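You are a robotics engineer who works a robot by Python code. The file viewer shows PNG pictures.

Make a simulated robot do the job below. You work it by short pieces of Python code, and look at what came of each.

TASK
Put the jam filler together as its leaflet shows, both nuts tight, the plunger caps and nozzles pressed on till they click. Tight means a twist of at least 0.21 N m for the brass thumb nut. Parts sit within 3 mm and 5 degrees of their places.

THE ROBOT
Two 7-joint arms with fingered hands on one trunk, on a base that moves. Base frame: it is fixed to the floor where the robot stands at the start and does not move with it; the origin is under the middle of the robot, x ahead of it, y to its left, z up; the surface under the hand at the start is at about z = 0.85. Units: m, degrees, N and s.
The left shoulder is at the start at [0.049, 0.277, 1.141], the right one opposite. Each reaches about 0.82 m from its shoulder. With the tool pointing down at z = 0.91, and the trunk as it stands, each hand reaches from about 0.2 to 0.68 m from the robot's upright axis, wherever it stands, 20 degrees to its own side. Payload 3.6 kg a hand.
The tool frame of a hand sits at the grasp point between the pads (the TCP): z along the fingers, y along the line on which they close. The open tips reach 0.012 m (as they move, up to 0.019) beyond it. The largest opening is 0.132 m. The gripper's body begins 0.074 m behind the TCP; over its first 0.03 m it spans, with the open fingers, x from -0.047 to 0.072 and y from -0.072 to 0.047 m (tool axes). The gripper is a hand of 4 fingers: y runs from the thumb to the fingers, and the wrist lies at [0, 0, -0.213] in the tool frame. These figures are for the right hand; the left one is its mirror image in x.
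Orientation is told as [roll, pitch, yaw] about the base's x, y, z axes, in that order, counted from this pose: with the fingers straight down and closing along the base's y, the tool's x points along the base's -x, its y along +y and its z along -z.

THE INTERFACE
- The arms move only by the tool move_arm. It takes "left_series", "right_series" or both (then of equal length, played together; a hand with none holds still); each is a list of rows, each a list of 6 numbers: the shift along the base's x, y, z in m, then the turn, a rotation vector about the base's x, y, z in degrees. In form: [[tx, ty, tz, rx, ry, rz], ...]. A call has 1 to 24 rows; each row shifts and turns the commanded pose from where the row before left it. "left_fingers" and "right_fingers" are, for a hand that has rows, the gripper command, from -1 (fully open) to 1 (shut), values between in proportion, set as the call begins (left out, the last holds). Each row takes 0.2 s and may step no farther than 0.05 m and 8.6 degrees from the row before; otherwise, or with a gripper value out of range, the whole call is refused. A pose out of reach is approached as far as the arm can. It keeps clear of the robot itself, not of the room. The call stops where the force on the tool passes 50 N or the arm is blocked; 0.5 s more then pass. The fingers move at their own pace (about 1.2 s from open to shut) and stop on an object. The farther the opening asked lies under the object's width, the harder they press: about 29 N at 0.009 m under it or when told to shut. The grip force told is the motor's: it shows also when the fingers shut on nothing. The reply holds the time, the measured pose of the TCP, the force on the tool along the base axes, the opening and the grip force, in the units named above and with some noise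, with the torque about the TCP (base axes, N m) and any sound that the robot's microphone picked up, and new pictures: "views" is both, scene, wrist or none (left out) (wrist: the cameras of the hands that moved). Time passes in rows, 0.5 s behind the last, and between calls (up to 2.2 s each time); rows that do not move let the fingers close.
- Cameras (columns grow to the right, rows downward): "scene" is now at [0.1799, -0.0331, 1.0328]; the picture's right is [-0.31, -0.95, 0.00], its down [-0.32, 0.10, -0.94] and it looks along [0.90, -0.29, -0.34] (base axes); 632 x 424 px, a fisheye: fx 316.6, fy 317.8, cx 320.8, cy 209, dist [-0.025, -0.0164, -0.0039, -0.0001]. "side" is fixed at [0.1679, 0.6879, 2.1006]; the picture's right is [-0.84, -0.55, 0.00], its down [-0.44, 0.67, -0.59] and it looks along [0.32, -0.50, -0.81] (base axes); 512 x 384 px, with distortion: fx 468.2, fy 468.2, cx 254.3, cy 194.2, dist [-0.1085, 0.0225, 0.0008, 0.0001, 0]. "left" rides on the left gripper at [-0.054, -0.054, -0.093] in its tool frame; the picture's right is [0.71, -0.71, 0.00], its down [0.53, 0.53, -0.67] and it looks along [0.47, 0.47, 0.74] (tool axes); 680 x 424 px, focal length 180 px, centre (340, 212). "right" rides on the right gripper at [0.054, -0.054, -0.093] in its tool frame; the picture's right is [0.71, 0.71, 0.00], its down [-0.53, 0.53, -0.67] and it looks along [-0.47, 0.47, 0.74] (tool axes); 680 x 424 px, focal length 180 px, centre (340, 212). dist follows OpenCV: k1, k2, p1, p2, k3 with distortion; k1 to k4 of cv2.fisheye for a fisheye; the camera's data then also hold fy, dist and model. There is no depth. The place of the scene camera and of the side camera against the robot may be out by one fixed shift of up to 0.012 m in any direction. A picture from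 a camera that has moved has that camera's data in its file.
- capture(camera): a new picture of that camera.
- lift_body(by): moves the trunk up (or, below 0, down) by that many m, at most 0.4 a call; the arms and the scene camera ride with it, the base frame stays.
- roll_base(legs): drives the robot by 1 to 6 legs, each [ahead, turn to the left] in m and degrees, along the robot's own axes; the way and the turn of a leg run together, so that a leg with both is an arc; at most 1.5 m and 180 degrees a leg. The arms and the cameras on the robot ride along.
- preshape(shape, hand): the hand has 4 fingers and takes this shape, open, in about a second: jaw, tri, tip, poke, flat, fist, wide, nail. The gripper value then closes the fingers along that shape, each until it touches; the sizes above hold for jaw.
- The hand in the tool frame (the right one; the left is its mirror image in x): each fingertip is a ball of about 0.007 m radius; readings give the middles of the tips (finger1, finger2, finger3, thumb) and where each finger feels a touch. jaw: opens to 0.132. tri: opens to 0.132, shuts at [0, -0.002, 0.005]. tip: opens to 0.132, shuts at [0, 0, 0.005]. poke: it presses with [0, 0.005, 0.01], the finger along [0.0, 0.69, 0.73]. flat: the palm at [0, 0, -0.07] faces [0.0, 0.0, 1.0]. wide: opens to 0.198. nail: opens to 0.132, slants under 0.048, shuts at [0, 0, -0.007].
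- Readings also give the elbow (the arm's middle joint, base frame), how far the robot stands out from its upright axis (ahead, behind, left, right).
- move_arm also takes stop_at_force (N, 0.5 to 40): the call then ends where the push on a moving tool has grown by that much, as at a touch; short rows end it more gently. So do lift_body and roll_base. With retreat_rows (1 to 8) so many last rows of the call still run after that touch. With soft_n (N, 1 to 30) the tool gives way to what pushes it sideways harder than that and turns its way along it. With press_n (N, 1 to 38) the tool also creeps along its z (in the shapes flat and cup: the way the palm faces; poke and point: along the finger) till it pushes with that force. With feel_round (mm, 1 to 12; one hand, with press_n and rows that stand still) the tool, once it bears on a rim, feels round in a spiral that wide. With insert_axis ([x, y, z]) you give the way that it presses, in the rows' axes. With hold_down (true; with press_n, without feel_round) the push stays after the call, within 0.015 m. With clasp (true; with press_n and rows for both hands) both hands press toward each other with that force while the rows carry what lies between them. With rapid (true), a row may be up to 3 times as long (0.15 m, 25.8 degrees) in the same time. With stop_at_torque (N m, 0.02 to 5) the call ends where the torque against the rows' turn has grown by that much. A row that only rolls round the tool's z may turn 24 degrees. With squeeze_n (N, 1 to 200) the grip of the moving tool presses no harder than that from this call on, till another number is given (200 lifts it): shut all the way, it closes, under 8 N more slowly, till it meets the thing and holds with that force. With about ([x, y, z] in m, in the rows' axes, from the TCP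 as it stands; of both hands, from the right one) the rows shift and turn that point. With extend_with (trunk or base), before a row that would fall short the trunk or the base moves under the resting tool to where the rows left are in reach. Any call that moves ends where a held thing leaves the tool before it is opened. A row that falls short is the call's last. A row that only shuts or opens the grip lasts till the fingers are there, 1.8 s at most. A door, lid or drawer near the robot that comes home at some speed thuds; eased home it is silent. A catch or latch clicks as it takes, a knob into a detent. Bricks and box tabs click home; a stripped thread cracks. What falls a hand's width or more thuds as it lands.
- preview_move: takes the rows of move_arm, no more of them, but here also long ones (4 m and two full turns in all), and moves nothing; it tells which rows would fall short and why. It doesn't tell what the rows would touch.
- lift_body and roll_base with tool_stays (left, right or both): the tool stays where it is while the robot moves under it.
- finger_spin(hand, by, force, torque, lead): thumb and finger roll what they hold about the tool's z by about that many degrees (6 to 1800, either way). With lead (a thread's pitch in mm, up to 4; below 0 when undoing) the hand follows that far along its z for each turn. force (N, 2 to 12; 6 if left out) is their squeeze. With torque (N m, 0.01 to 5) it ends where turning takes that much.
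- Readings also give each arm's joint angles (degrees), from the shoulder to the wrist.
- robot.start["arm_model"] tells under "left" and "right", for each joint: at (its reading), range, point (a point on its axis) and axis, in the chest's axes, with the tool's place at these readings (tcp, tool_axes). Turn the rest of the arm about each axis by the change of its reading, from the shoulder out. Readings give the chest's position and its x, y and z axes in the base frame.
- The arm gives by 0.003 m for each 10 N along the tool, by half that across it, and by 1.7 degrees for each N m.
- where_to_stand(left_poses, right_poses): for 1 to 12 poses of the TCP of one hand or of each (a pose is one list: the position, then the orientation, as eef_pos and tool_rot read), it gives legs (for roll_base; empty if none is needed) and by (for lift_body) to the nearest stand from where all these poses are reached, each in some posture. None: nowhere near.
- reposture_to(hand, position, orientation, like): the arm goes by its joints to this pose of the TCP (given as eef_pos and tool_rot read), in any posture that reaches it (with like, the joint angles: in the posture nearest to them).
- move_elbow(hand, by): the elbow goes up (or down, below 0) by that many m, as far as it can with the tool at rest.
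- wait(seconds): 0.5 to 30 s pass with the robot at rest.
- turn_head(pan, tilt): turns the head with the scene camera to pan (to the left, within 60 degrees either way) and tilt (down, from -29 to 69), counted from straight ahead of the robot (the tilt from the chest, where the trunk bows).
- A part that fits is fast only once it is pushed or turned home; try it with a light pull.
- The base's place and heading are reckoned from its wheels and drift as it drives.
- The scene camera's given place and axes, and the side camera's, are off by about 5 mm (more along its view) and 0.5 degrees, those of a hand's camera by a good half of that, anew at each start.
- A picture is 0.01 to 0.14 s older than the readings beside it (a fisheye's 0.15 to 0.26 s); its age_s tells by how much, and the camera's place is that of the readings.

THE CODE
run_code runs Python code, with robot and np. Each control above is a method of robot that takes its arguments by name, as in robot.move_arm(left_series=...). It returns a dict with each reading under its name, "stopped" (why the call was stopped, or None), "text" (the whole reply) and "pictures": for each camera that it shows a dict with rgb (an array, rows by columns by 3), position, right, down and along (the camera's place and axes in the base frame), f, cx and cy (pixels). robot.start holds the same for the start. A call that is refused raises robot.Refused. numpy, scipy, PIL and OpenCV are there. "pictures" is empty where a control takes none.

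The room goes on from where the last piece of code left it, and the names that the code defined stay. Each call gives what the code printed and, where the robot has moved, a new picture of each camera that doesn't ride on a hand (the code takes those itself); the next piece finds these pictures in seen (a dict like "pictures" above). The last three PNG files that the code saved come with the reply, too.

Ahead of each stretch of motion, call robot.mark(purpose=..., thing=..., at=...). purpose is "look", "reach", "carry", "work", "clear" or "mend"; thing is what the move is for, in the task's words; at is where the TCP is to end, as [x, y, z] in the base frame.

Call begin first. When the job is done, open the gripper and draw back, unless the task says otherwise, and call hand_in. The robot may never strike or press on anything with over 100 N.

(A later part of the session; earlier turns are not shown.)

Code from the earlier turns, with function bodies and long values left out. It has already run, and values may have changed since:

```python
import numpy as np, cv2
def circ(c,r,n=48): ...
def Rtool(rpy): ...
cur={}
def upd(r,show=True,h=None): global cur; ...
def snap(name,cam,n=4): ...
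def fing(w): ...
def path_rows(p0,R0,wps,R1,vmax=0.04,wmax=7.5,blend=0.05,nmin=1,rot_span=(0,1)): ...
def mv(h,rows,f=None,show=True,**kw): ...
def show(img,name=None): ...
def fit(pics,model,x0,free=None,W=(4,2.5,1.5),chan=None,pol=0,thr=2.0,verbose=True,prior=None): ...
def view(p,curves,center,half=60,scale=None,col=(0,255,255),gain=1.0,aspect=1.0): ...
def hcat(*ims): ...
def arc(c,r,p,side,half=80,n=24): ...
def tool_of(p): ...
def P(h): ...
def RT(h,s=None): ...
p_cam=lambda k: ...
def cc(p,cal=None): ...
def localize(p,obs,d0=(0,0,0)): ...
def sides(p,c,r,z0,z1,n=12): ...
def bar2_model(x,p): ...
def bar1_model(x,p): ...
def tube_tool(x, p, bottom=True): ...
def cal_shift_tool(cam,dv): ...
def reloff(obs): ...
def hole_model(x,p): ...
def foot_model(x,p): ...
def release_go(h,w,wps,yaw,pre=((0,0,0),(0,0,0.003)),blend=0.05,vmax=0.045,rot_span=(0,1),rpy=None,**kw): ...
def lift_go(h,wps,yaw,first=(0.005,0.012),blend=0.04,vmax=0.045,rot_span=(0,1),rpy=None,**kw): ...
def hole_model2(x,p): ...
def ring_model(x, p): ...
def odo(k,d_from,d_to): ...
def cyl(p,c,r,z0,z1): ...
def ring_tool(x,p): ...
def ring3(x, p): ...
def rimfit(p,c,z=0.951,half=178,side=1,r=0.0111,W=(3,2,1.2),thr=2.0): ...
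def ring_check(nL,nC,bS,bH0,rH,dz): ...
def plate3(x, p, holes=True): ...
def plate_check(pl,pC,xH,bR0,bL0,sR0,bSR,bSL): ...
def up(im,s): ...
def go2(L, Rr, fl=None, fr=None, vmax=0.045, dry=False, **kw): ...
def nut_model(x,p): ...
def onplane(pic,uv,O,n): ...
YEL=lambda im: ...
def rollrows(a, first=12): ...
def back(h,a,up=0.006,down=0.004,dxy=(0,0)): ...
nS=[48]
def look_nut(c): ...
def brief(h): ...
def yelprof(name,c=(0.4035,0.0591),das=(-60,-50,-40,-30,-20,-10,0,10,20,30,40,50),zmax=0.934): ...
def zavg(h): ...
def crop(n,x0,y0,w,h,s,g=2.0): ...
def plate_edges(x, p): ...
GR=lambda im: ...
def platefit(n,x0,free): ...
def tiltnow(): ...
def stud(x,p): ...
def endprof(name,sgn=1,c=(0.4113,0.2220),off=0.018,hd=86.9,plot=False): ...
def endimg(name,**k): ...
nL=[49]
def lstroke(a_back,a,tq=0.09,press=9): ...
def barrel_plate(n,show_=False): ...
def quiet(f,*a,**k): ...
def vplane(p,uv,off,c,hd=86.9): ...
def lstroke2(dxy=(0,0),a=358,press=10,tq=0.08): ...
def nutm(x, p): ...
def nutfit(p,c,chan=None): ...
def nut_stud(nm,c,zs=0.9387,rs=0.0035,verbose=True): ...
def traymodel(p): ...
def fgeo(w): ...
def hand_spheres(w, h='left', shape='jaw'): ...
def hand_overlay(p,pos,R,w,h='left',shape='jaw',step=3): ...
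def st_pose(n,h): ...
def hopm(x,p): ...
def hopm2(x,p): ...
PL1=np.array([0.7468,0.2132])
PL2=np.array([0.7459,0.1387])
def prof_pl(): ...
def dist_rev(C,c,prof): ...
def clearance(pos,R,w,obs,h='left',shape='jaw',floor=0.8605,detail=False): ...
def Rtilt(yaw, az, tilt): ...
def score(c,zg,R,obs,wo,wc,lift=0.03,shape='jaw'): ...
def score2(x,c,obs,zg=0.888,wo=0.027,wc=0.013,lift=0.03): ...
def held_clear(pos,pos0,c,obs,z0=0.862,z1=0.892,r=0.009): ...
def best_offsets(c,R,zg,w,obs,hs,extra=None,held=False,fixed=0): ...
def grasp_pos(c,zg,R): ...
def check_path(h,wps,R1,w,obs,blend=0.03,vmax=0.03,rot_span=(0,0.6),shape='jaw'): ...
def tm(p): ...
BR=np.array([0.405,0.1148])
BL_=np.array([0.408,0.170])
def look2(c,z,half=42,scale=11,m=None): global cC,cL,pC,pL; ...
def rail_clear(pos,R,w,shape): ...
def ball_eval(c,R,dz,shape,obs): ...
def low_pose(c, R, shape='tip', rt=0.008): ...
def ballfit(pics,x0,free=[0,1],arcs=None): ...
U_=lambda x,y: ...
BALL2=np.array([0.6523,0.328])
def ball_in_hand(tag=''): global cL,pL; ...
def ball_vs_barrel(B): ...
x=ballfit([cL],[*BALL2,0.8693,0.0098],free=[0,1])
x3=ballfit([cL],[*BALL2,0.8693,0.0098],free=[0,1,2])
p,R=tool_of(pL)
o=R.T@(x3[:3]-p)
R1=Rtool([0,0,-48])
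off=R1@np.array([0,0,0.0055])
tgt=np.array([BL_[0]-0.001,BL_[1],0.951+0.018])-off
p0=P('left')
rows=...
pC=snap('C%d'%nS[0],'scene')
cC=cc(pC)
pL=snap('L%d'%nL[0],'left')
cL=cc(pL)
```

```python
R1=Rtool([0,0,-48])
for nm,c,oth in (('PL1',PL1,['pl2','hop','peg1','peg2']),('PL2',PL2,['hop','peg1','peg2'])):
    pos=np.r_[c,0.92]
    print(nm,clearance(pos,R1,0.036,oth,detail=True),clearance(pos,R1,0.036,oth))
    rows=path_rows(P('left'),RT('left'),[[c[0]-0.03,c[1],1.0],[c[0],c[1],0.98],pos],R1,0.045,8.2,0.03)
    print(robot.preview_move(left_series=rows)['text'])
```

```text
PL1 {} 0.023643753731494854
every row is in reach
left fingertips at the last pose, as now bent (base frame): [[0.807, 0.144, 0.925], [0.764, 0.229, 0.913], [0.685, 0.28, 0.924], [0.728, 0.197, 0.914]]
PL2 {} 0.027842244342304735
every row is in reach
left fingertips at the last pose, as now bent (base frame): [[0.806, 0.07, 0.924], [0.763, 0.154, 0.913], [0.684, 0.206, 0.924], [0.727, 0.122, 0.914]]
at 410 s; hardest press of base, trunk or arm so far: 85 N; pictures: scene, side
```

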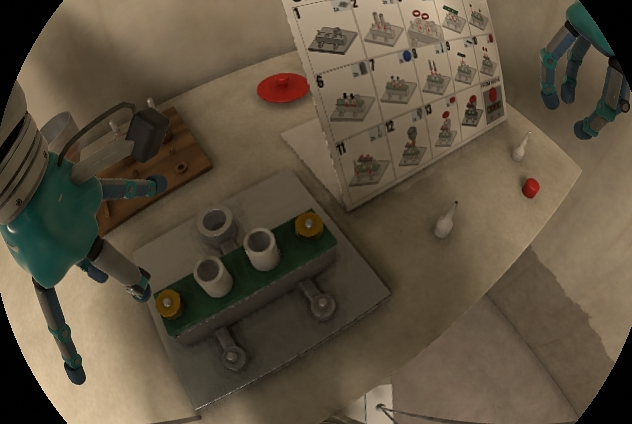

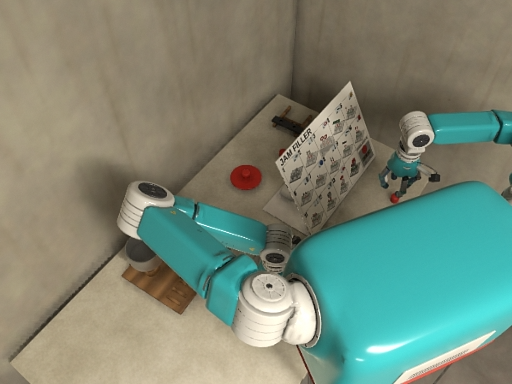

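```python
robot.mark(purpose='reach',thing='first plunger',at=[PL1[0],PL1[1],0.92])
upd(robot.preshape(shape='jaw',hand='left'),False)
R1=Rtool([0,0,-48])
rows=check_path('left',[[0.70,0.218,0.995],[PL1[0],PL1[1],0.985],[PL1[0],PL1[1],0.958]],R1,0.04,['hop','pl1','pl2'],blend=0.02,vmax=0.04,rot_span=(0,0.8))
mv('left',rows,f=fing(0.038),show=False); brief('left')
def plm(q,c,dz=0,top=True):
    return sides(q,c,0.0078,0.893+dz,0.928+dz,8)+sides(q,c,0.0045,0.933+dz,0.952+dz,6)+sides(q,c,0.0105,0.877+dz,0.888+dz,4)+[circ([c[0],c[1],0.9545+dz],0.0045,20),circ([c[0],c[1],0.930+dz],0.0078,24)]
look2(PL1,0.92,half=60,scale=7,m=lambda q:plm(q,PL1+([0.003,-0.002] if q['cam']=='scene' else [0,0])))
```

```text
rows 11 min clearance 13.7 [np.float64(127.2), np.float64(127.0), np.float64(126.7), np.float64(126.4), np.float64(125.9), np.float64(125.5), np.float64(125.0), np.float64(124.6), np.float64(124.1), np.float64(123.7), np.float64(109.3), np.float64(93.3), np.float64(78.3), np.float64(64.3), np.float64(51.7), np.float64(41.2), np.float64(29.0), np.float64(23.0), np.float64(17.1), np.float64(15.9), np.float64(14.0), np.float64(13.7)]
t 413.9 stop None pos [0.7462, 0.2137, 0.9576] rot [0.3, 0.2, -48.3] F [-0.1, 0.3, -1.1] M [-0.02, -0.01, 0.05] w 0.0376 elbow [0.6391, 0.4193, 1.3428] q7 -68.3 touch None None
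view origin 280 109 scale 7
view origin 58 75 scale 7
at 414 s; hardest press of base, trunk or arm so far: 85 N; pictures: scene, side, v167.png
```

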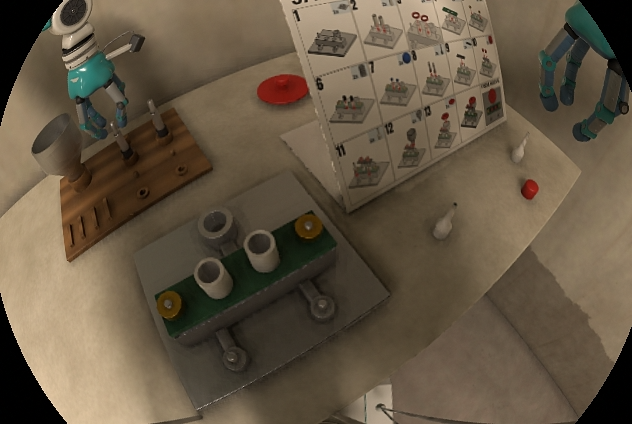

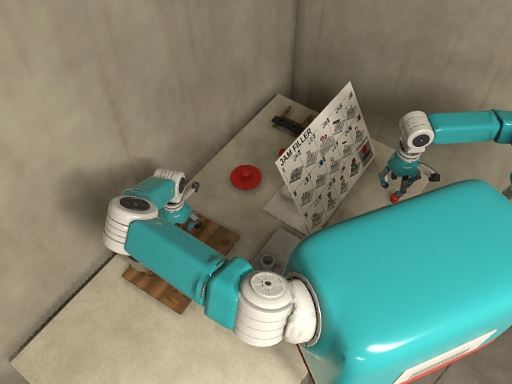

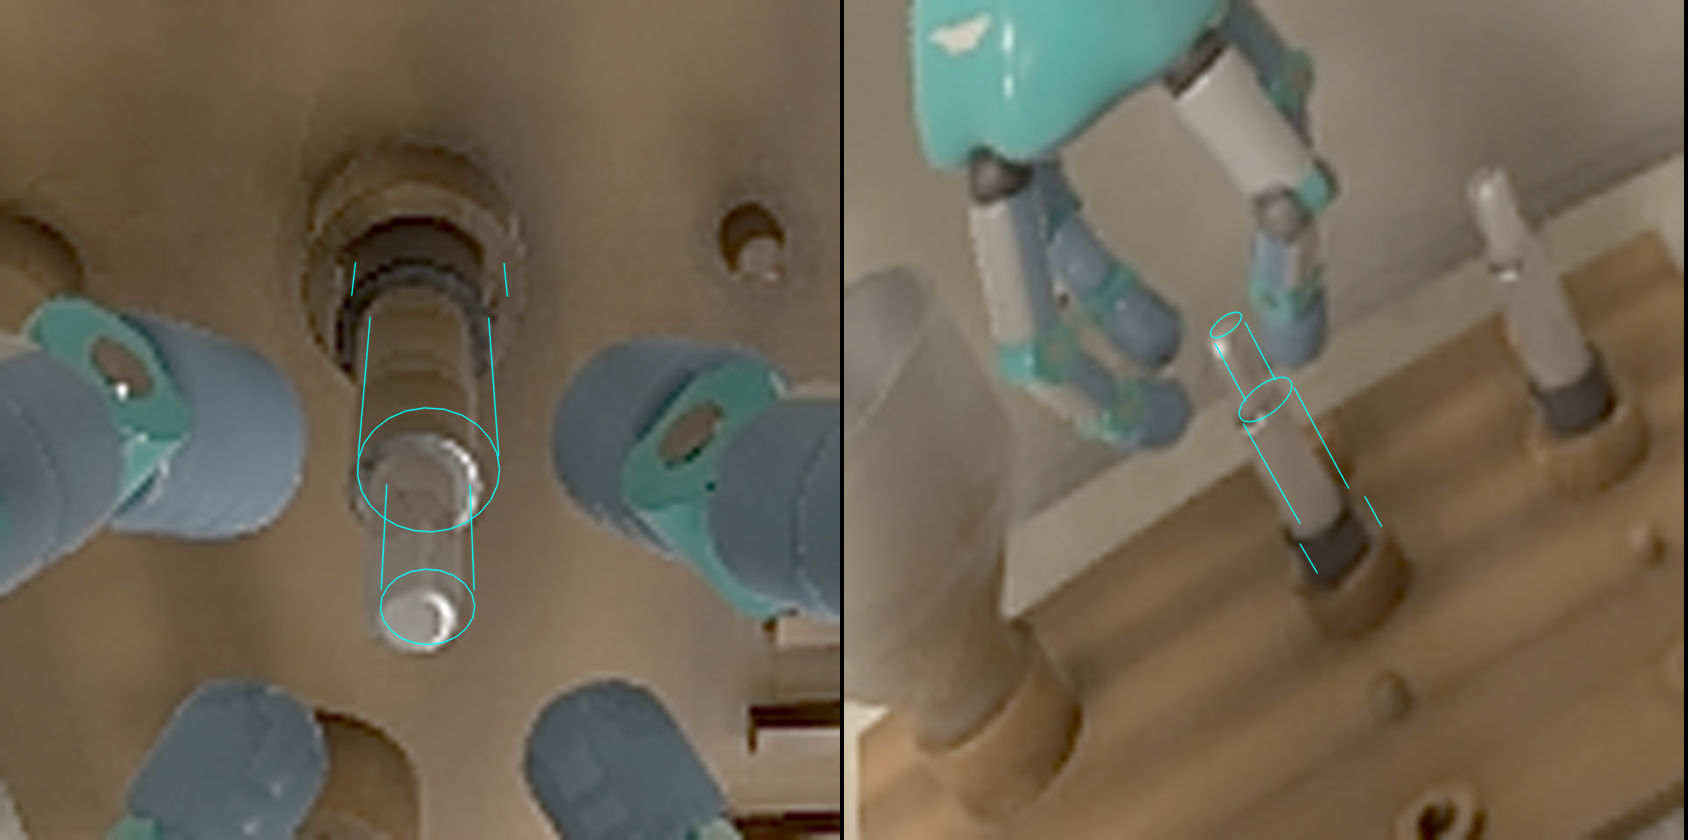

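```python
def plfit(pics,c,dz=0,free=[0,1,2,3,4]):
    def m(x,q):
        c_=x[:2]+([0.003,-0.002] if q['cam']=='scene' else [0,0])
        out=sides(q,c_,x[2],0.895+dz,0.927+dz,10)+sides(q,c_,0.0045,0.934+dz,0.951+dz,6)+sides(q,c_,x[3],0.878+dz,0.887+dz,4)
        if q['cam']!='scene': out+=[arc([c_[0],c_[1],x[4]],0.0045,q,-1,80,14)]
        return out
    x=fit(pics,m,[c[0],c[1],0.0076,0.0105,0.9545+dz],free=free,W=(3,2,1.2))
    show(hcat(*[view(q,m(x,q),[x[0],x[1],0.92+dz],half=55,scale=8,gain=1.8) for q in pics]))
    return x
x=plfit([cL,cC],PL1+[0.0015,0.002])
print(tool_of(pL)[0])
```

```text
fit [0.7486 0.2162 0.0074 0.0105 0.9515] n 92 mad 0.24
view origin 283 117 scale 8
view origin 62 82 scale 8
[0.7472 0.2155 0.9571]
at 414 s; hardest press of base, trunk or arm so far: 85 N; pictures: v168.png
```

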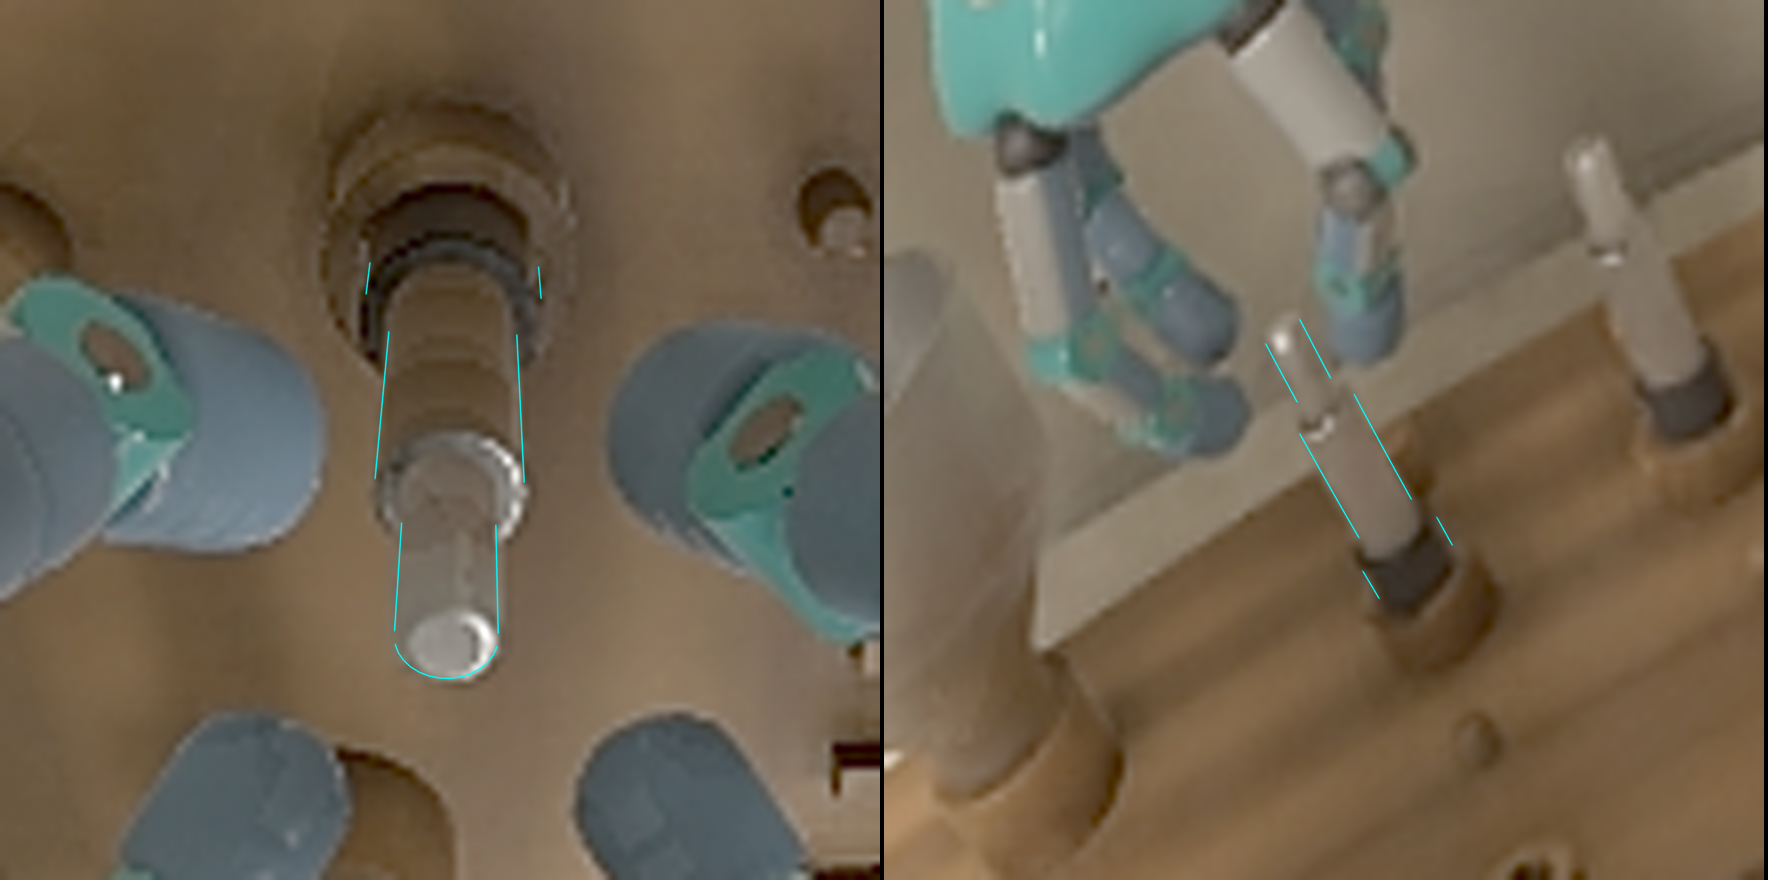

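```python
mv('left',[[0.001,0.0005,-0.016],[0.0005,0.0002,-0.014],[0,0,-0.008]],show=False); brief('left')
mv('left',[[0,0,0]]*4,f=1.0,show=False,squeeze_n=10); brief('left'); print(cur['left_fingertips'],cur['left_grip_force'])
look2(PL1,0.92,half=60,scale=7)
```

```text
t 414.9 stop None pos [0.7477, 0.2147, 0.9189] rot [0.3, 0.2, -48.3] F [0.6, -0.1, 0.7] M [-0.01, -0.02, 0.03] w 0.0384 elbow [0.631, 0.4069, 1.3129] q7 -70.9 touch None None
t 417.1 stop None pos [0.7476, 0.2147, 0.9187] rot [0.3, 0.2, -48.3] F [0.7, 1.3, -0.8] M [0.0, -0.01, 0.0] w 0.0121 elbow [0.631, 0.4069, 1.3129] q7 -70.9 touch [[-0.0076, -0.0002, 0.0048], [-0.0002, 0.0058, 0.0051], [0.0075, -0.0002, 0.005], [0.0003, -0.01, 0.0044]] None
[[-0.0127, 0.0001, 0.005], [0.0003, 0.0094, 0.005], [0.0105, 0.0002, 0.0045], [0.0005, -0.0124, 0.0051]] 10.1
view origin 283 139 scale 7
view origin 58 75 scale 7
at 417 s; hardest press of base, trunk or arm so far: 85 N; pictures: scene, side, v169.png
```

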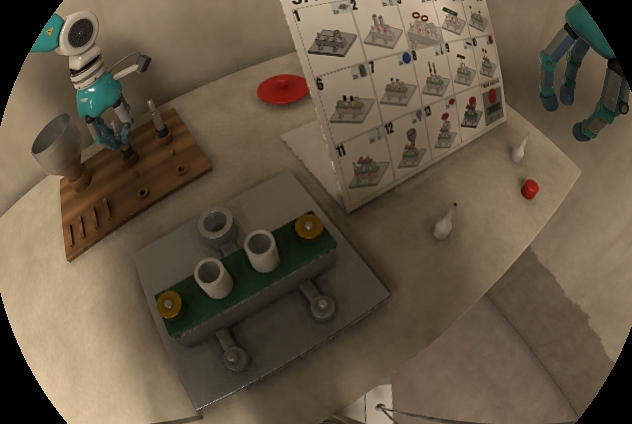

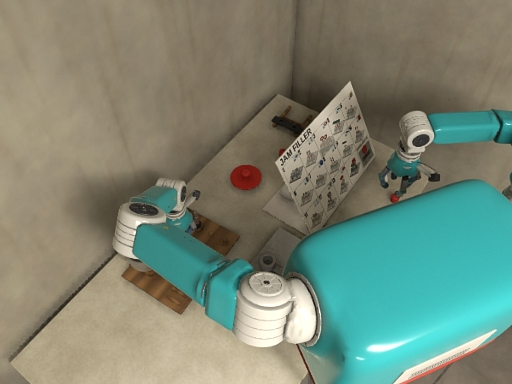

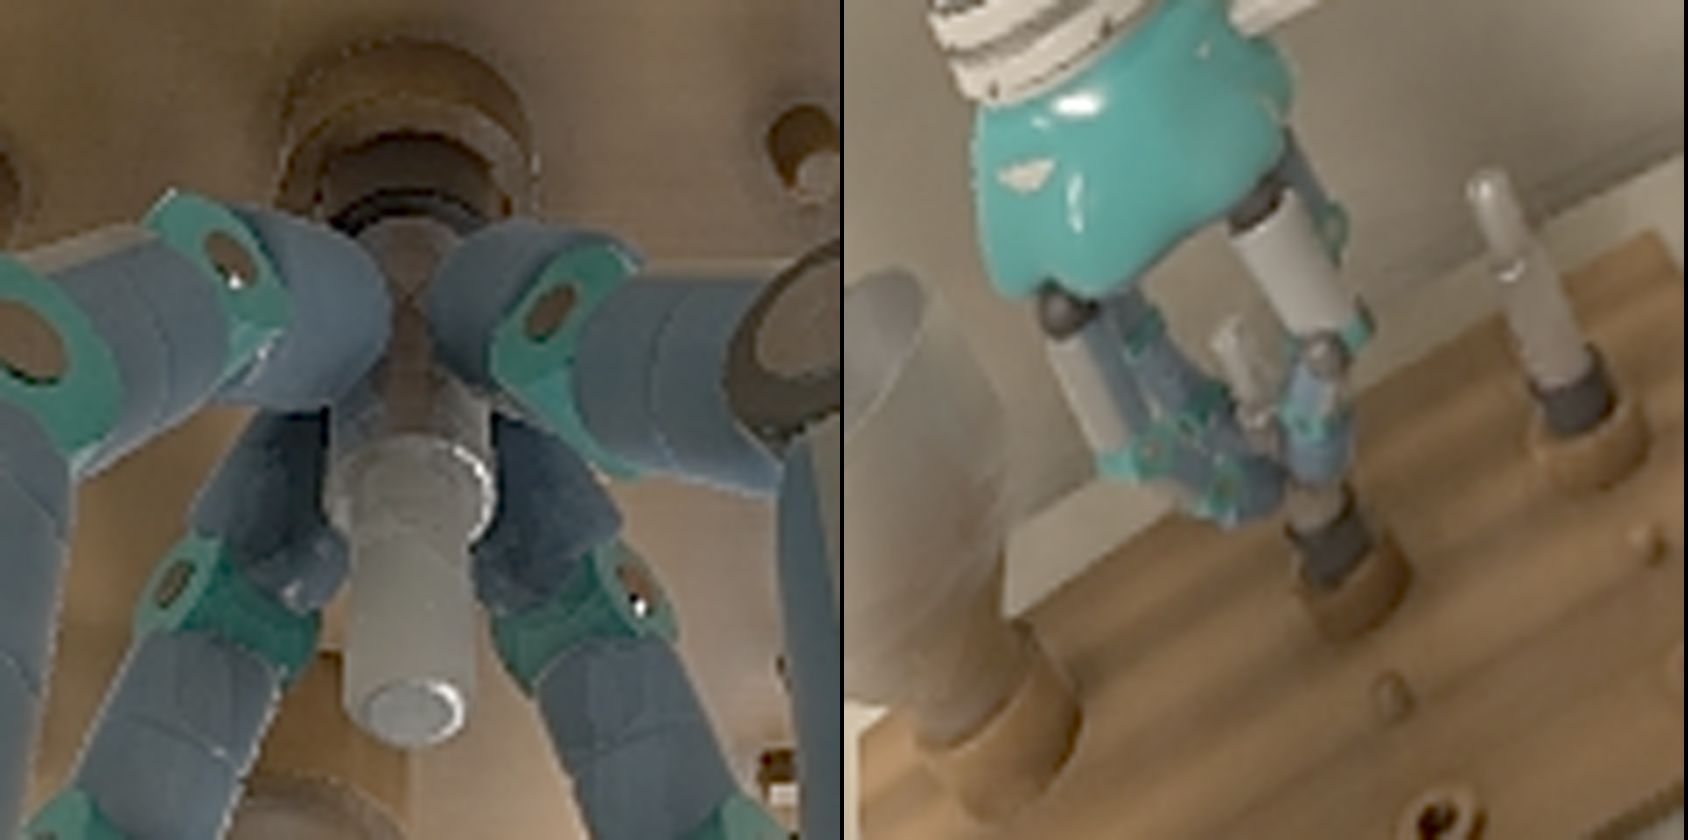

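```python
R1=Rtool([0,0,-48]); off=R1@np.array([-0.0005,-0.0015,0])
tgt=np.array([BL_[0]+0.0005,BL_[1],1.020])-off; print(tgt)
robot.mark(purpose='carry',thing='first plunger',at=[tgt[0],tgt[1],0.972])
p0=P('left'); pre=[[0,0,0.005,0,0,0],[0,0,0.009,0,0,0],[0,0,0.014,0,0,0]]
mv('left',pre,show=False,stop_at_force=6); brief('left')
if not cur['stopped']:
    p0=P('left')
    rows=path_rows(p0,RT('left'),[[p0[0]-0.005,p0[1],0.985],[0.62,0.20,1.045],[0.43,0.172,1.045],tgt],R1,0.035,8.2,0.04,1,(0.1,0.9))
    mv('left',rows,show=False); brief('left')
    look2(BL_,0.965,half=50,scale=9)
```

```text
[0.4093 0.1714 1.02  ]
t 418.6 stop None pos [0.7475, 0.2132, 0.947] rot [0.3, 0.1, -48.3] F [0.1, 0.5, -0.4] M [0.02, -0.01, -0.02] w 0.012 elbow [0.6384, 0.4196, 1.3375] q7 -69.2 touch [[-0.0083, 0.0001, 0.005], [0.0007, 0.006, 0.0052], [0.0075, -0.0001, 0.0048], [0.0004, -0.0092, 0.0045]] None
t 421.9 stop None pos [0.4076, 0.1709, 1.0204] rot [0.0, 0.1, -47.9] F [0.1, 0.2, -1.1] M [-0.05, 0.0, -0.03] w 0.0123 elbow [0.6137, 0.3142, 1.3783] q7 14.0 touch [[-0.0075, -0.0004, 0.0047], [-0.0005, 0.0056, 0.0054], [0.0068, 0.0004, 0.005], [0.0004, -0.0087, 0.0042]] None
view origin 291 110 scale 9
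view origin 151 217 scale 9
at 422 s; hardest press of base, trunk or arm so far: 85 N; pictures: scene, side, v170.png
```

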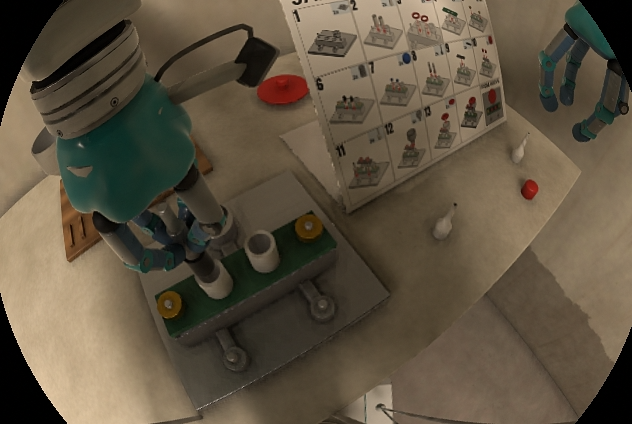

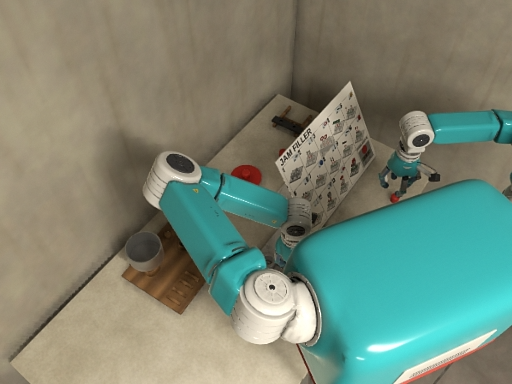

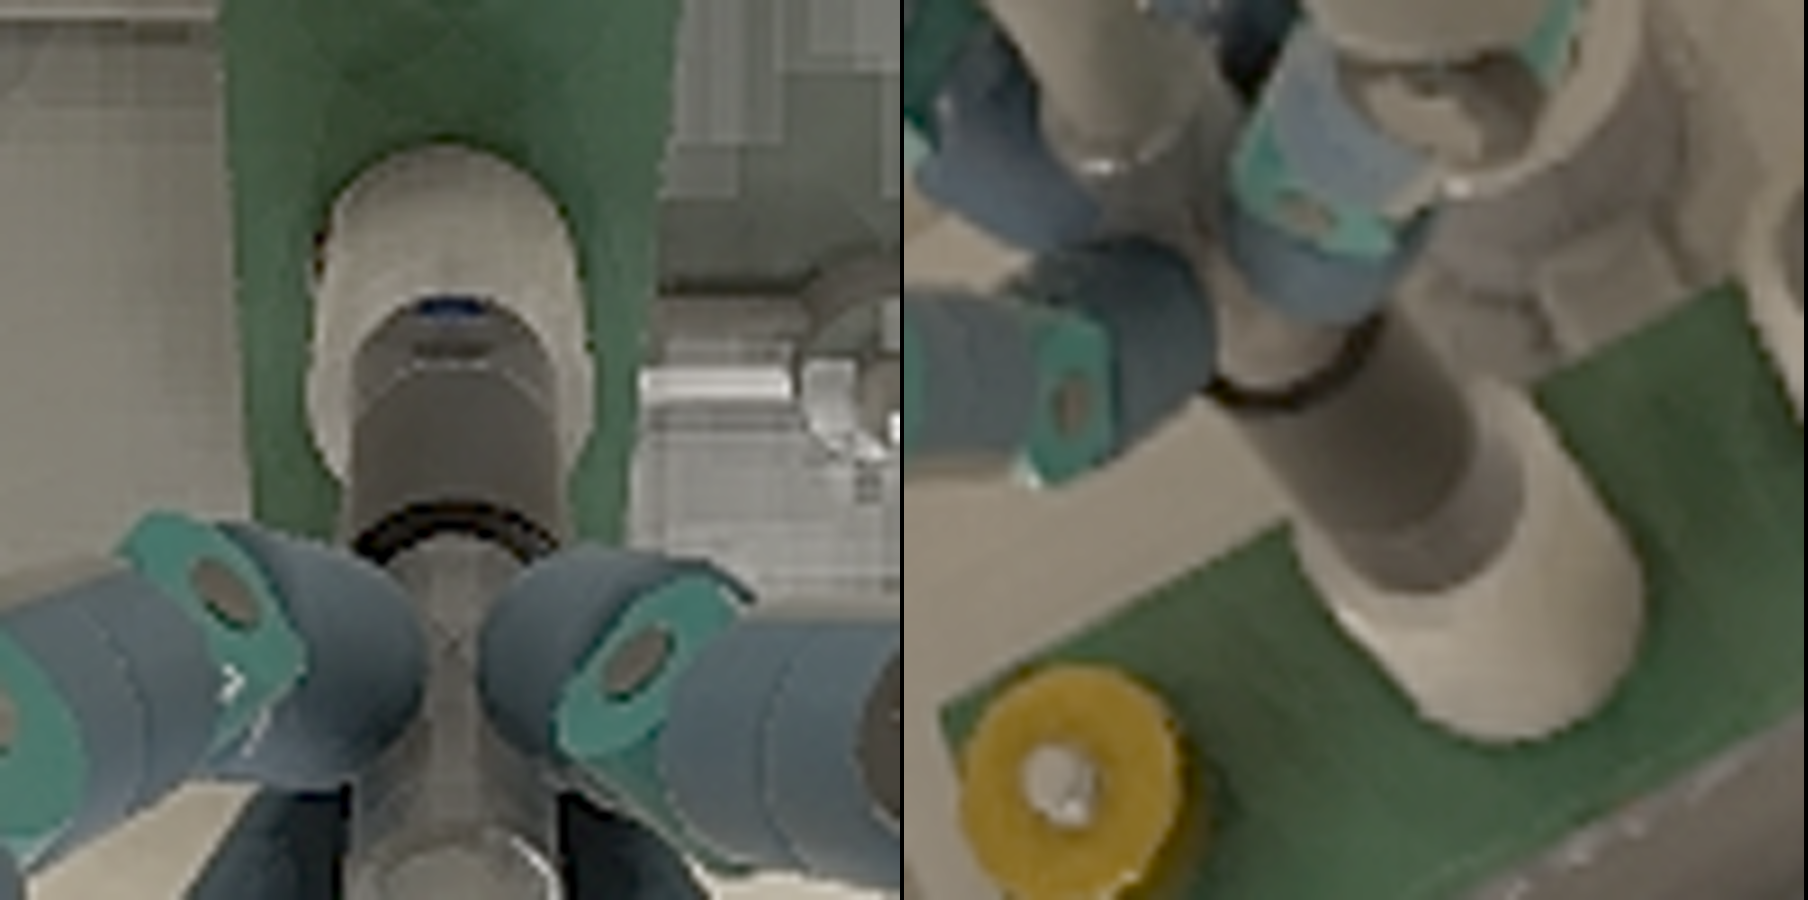

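```python
def head_vs_barrel(B,zb):
    obs=[]; vs=[]
    for q,o in ((cL,np.array([0,0])),(cC,np.array([0.0033,-0.002]))):
        mm=lambda x,q:[arc([x[0],x[1],0.951],0.0111,q,1,95,30)]+sides(q,x[:2],0.015,0.922,0.948,8)
        m=fit([q],mm,B+o,verbose=False,W=(3,2,1.2))
        hm=lambda x,q:[arc([x[0],x[1],zb],0.0103,q,1,85,24)]+sides(q,x[:2],0.0105,zb+0.003,zb+0.022,8)
        h=fit([q],hm,m,verbose=False,W=(3,2,1.2))
        print(q['cam'],'mouth',m,'head',h,'d',m-h)
        obs.append((q,np.r_[m,0.951],np.r_[h,zb])); vs.append(view(q,mm(m,q)+hm(h,q),[*m,0.958],half=32,scale=14,gain=2.0))
    show(hcat(*vs)); return reloff(obs)
o=head_vs_barrel(BL_,0.9625)
```

```text
left mouth [0.4092 0.1707] head [0.4093 0.1718] d [-0.0001 -0.0011]
view origin 308 125 scale 14
scene mouth [0.4111 0.1679] head [0.4123 0.1683] d [-0.0012 -0.0003]
view origin 173 236 scale 14
held - target [0.0001 0.0002 0.0133] res [2e-05, 2e-05]
at 422 s; hardest press of base, trunk or arm so far: 85 N; pictures: v171.png
```

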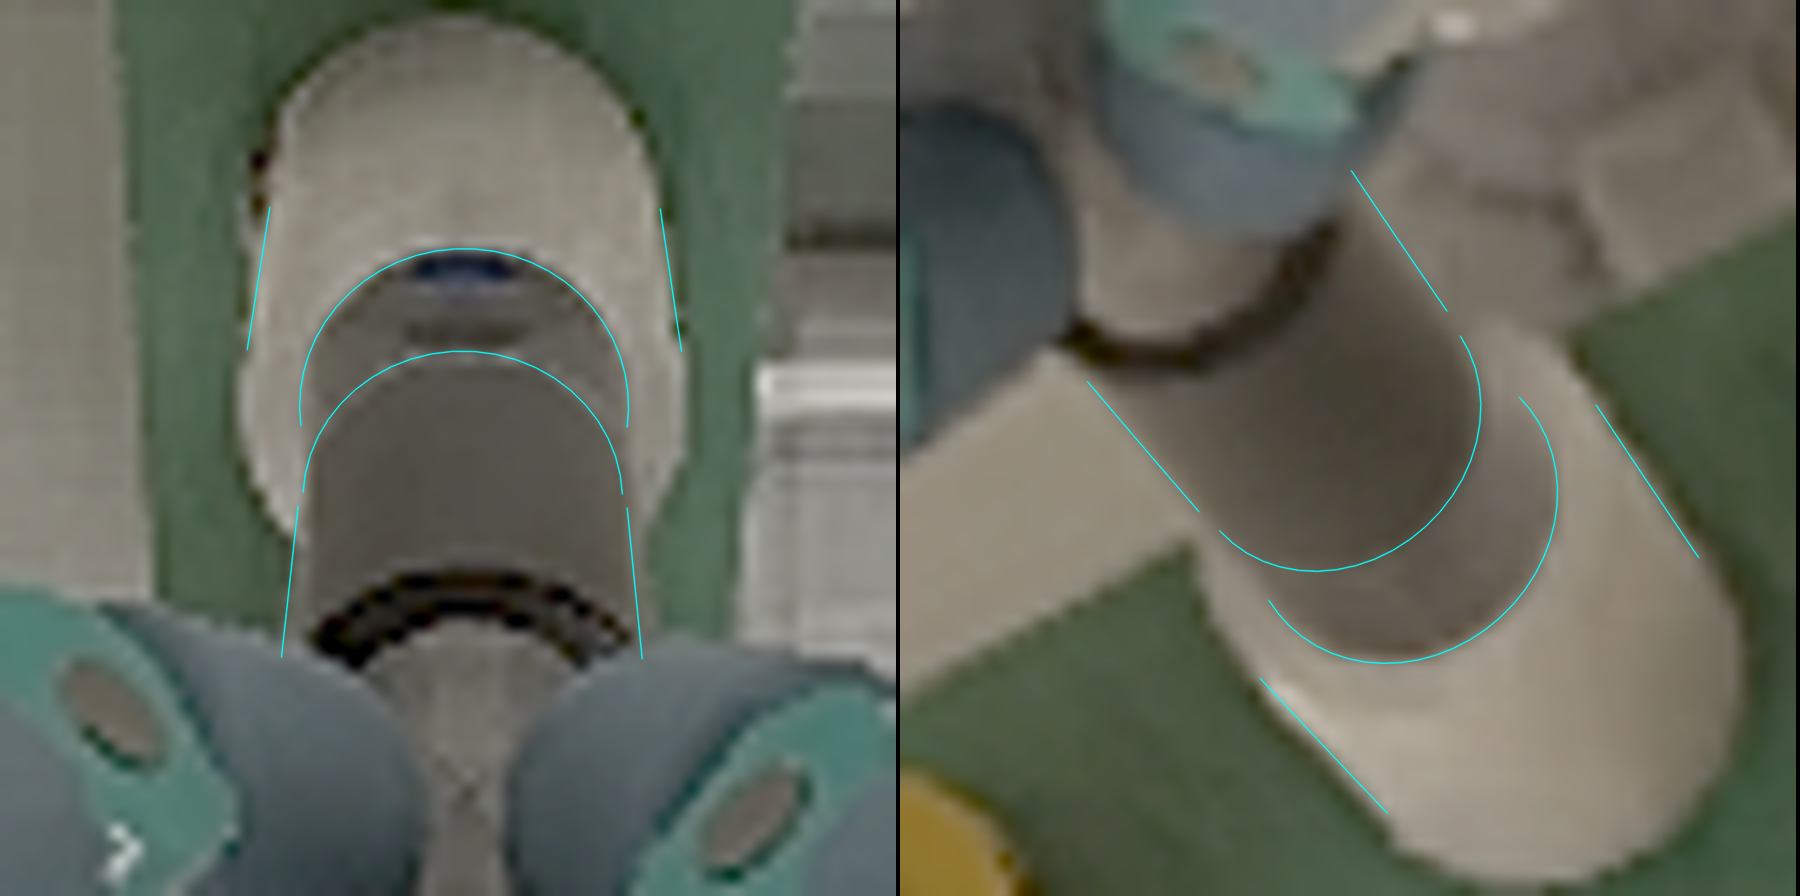

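```python
z0=zavg('left')
mv('left',[[-0.0001,-0.0002,-0.005]]+[[0,0,-0.004]]*3+[[0,0,-0.005]]*6+[[0,0,-0.002]]*5,show=False,stop_at_force=3); brief('left'); print(z0,zavg('left'),z0-zavg('left'))
look2(BL_,0.965,half=50,scale=9)
```

```text
t 425.0 stop stopped in row 13 (left hand): the force on the tool changed by as much as was asked; the commanded pose now lies on the row's line, as far along as the tool got pos [0.4084, 0.1706, 0.972] rot [0.0, 0.1, -47.9] F [0.5, -0.2, 1.3] M [0.0, -0.01, -0.01] w 0.0126 elbow [0.6069, 0.3096, 1.3441] q7 14.3 touch [[-0.008, -0.0001, 0.0048], [0.0006, 0.0058, 0.0054], [0.0076, -0.0002, 0.0056], [0.0001, -0.0092, 0.0042]] None
1.0202290711536197 0.9713469229070567 0.048882148246563006
view origin 290 145 scale 9
view origin 150 215 scale 9
at 425 s; hardest press of base, trunk or arm so far: 85 N; pictures: scene, side, v172.png
```

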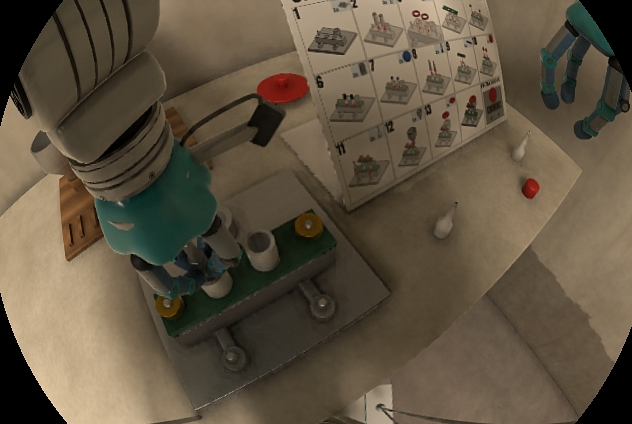

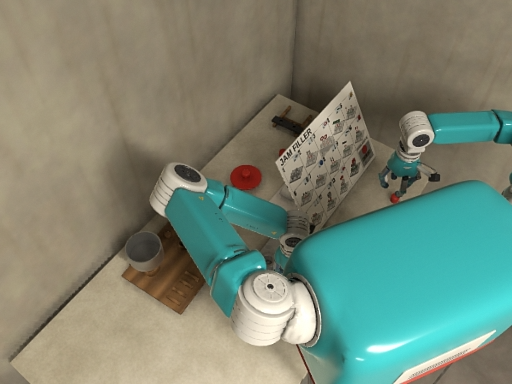

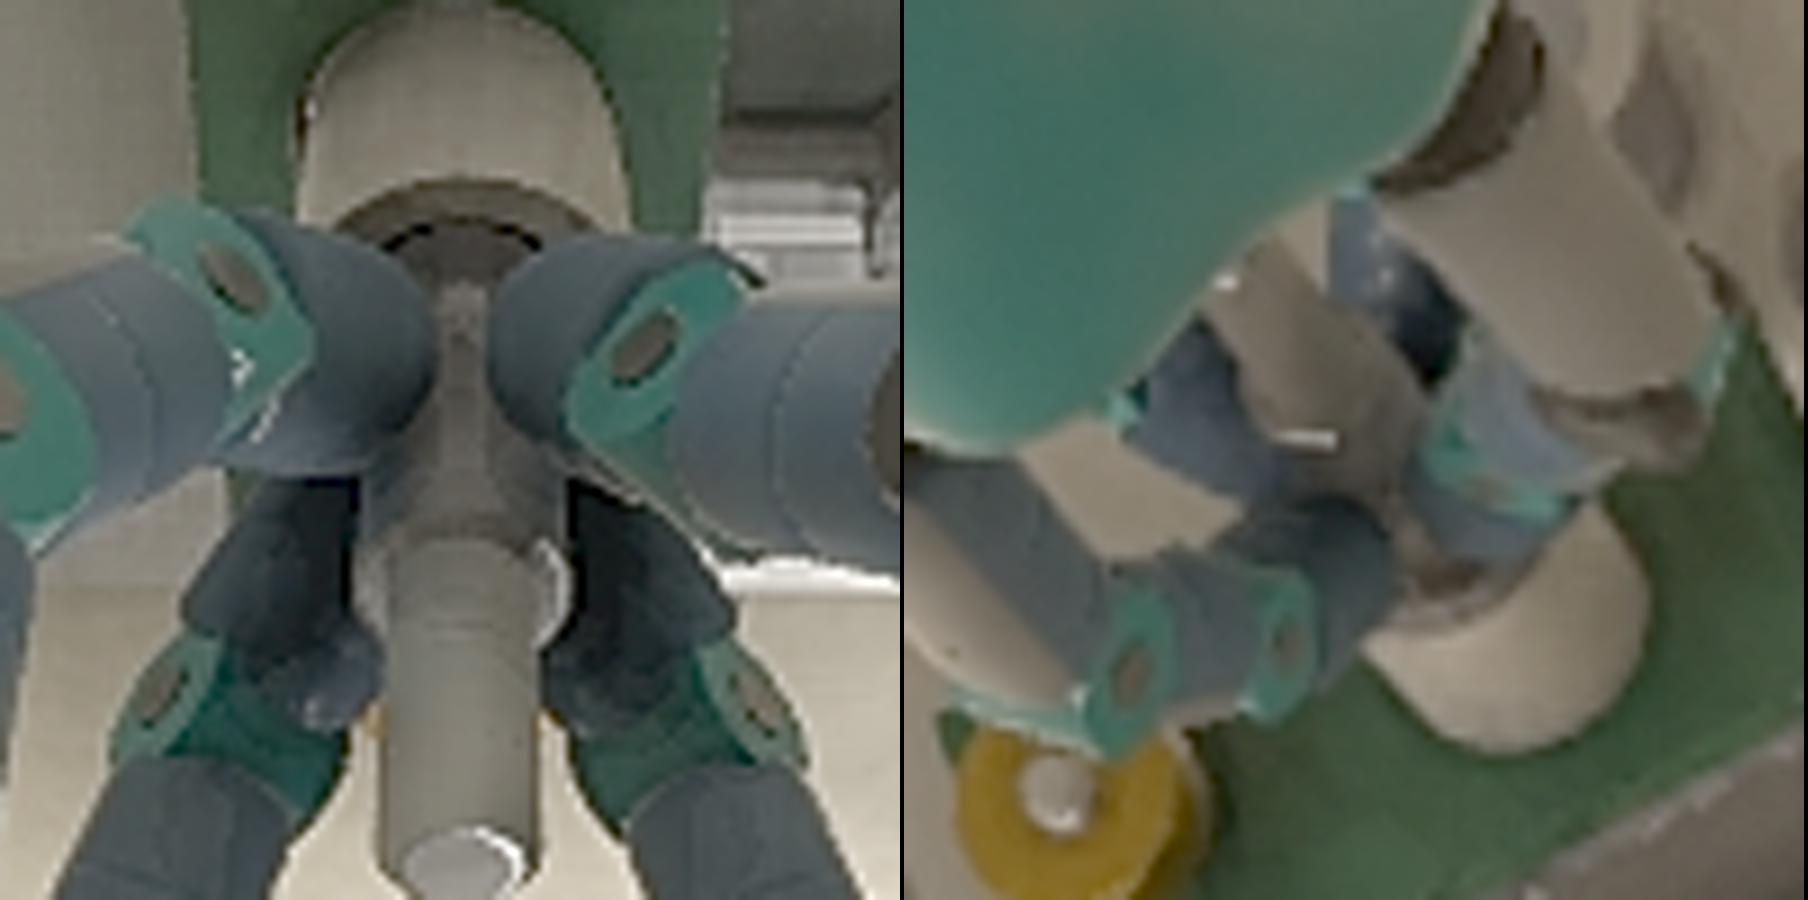

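```python
robot.mark(purpose='clear',thing='first plunger',at=[0.409,0.171,1.035])
release_go('left',0.038,[[None,None,1.022]],-48,pre=((0,0,0),(0,0,0),(0,0,0.006)),vmax=0.025,show=False)
robot.mark(purpose='reach',thing='second plunger',at=[PL2[0],PL2[1],0.919])
R1=Rtool([0,0,-48]); p0=P('left')
rows=check_path('left',[[p0[0]+0.01,p0[1],1.04],[0.70,0.142,1.0],[PL2[0],PL2[1],0.985],[PL2[0],PL2[1],0.958]],R1,0.04,['hop','pl2'],blend=0.02,vmax=0.04,rot_span=(0,0.8))
mv('left',rows,show=False); brief('left')
nL[0]+=1; pL=snap('L%d'%nL[0],'left'); nS[0]+=1; pC=snap('C%d'%nS[0],'scene'); cL=cc(pL); cC=cc(pC)
x=plfit([cL,cC],PL2+[0.001,0.001],free=[0,1,4]); print(tool_of(pL)[0], x[:2]-tool_of(pL)[0][:2])
```

```text
rows 12 min clearance 13.7 [np.float64(154.1), np.float64(158.7), np.float64(160.6), np.float64(162.5), np.float64(159.9), np.float64(157.4), np.float64(154.8), np.float64(152.2), np.float64(149.6), np.float64(147.0), np.float64(144.4), np.float64(138.7), np.float64(121.5), np.float64(104.4), np.float64(87.3), np.float64(70.9), np.float64(55.4), np.float64(42.1), np.float64(30.4), np.float64(24.1), np.float64(17.8), np.float64(15.7), np.float64(13.9), np.float64(13.7)]
t 430.0 stop None pos [0.7468, 0.1355, 0.9567] rot [-0.2, 0.6, -47.9] F [0.4, -0.1, -0.3] M [0.02, 0.01, 0.01] w 0.0387 elbow [0.6238, 0.3561, 1.315] q7 -71.4 touch None None
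fit [0.7484 0.1414 0.0076 0.0105 0.951 ] n 92 mad 0.22
view origin 284 121 scale 8
view origin 98 60 scale 8
[0.7473 0.1373 0.9568] [0.001  0.0041]
at 430 s; hardest press of base, trunk or arm so far: 85 N; pictures: scene, side, v173.png
```

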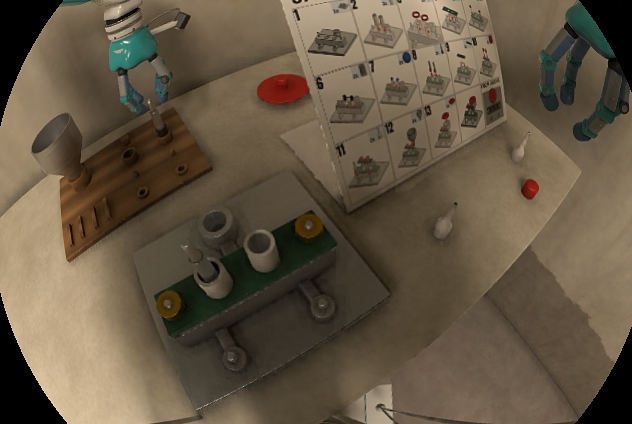

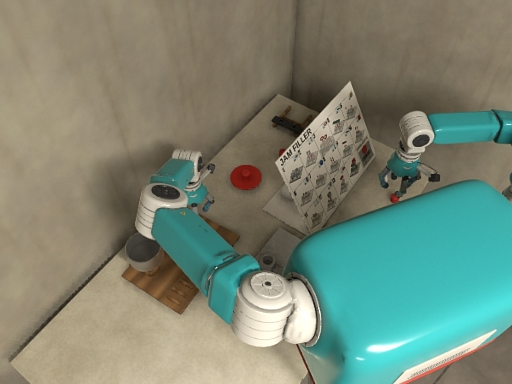

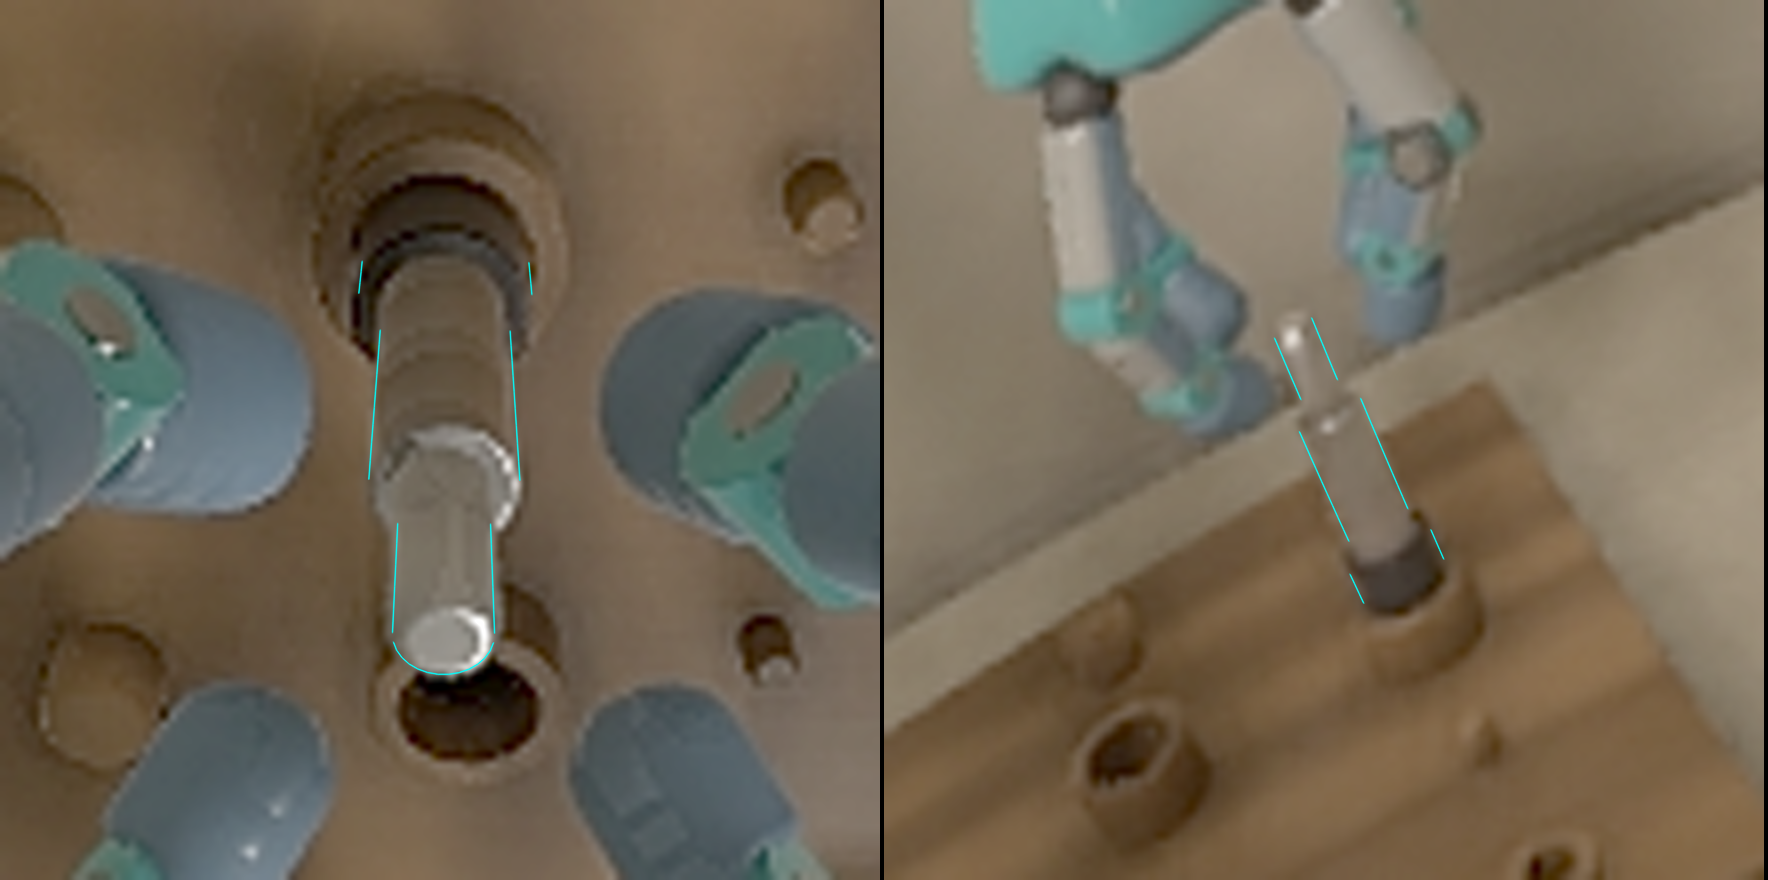

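```python
mv('left',[[0.0002,0.0018,-0.016],[0.0001,0.0011,-0.014],[0,0,-0.008]],show=False)
mv('left',[[0,0,0]]*4,f=1.0,show=False,squeeze_n=10); brief('left'); print(cur['left_fingertips'],cur['left_grip_force'])
tch=cur.get('left_touch'); zg=zavg('left')
if tch and all(t is not None for t in tch):
    c_t=np.mean(tch,axis=0); off=R1@np.r_[c_t[:2],0]
    tgt=np.array([BR[0]-0.0002,BR[1],zg+0.100])-off; print(c_t,tgt)
    robot.mark(purpose='carry',thing='second plunger',at=[tgt[0],tgt[1],0.972])
    mv('left',[[0,0,0.005],[0,0,0.009],[0,0,0.014]],show=False,stop_at_force=6); brief('left')
    if not cur['stopped']:
        p0=P('left')
        rows=path_rows(p0,RT('left'),[[p0[0]-0.005,p0[1],0.985],[0.62,0.128,1.045],[0.43,0.116,1.045],tgt],R1,0.035,8.2,0.04,1,(0.1,0.9))
        mv('left',rows,show=False); brief('left')
        nL[0]+=1; pL=snap('L%d'%nL[0],'left'); nS[0]+=1; pC=snap('C%d'%nS[0],'scene'); cL=cc(pL); cC=cc(pC)
        o=head_vs_barrel(BR,0.951+0.012)
```

```text
t 433.2 stop None pos [0.7464, 0.1399, 0.9181] rot [-0.1, 0.5, -47.9] F [-0.3, -0.4, 1.2] M [0.01, -0.01, -0.03] w 0.01 elbow [0.6125, 0.3466, 1.2872] q7 -74.9 touch [[-0.009, 0.0002, 0.0057], [-0.0002, 0.0078, 0.0065], [0.0071, 0.0006, 0.0058], [0.0001, -0.0073, 0.005]] None
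[[-0.012, -0.0009, 0.0045], [0.0008, 0.0119, 0.006], [0.0115, 0.0, 0.0049], [-0.0004, -0.0111, 0.0059]] 9.8
[-0.0005  0.0003  0.0057] [0.4042 0.115  1.0182]
t 434.8 stop None pos [0.7468, 0.1392, 0.9471] rot [-0.1, 0.5, -47.9] F [-0.7, -0.1, -0.7] M [0.01, -0.02, 0.03] w 0.01 elbow [0.6214, 0.3549, 1.3068] q7 -71.8 touch [[-0.0075, -0.0006, 0.0049], [-0.0003, 0.0087, 0.0066], [0.0073, -0.0001, 0.0047], [0.0003, -0.0077, 0.0052]] None
t 438.0 stop None pos [0.403, 0.1155, 1.0163] rot [0.1, -0.3, -48.0] F [0.2, 0.8, -0.7] M [0.01, -0.01, 0.0] w 0.01 elbow [0.5929, 0.2716, 1.3862] q7 9.8 touch [[-0.0084, -0.0009, 0.0056], [0.0005, 0.0087, 0.0058], [0.0073, 0.001, 0.0056], [-0.0003, -0.0069, 0.0047]] None
left mouth [0.4063 0.1156] head [0.4047 0.1144] d [0.0015 0.0012]
view origin 306 127 scale 14
scene mouth [0.4084 0.113 ] head [0.4082 0.1126] d [0.0002 0.0004]
view origin 224 206 scale 14
held - target [-0.001  -0.0008  0.0124] res [0.0007, 0.00068]
at 438 s; hardest press of base, trunk or arm so far: 85 N; pictures: scene, side, v174.png
```

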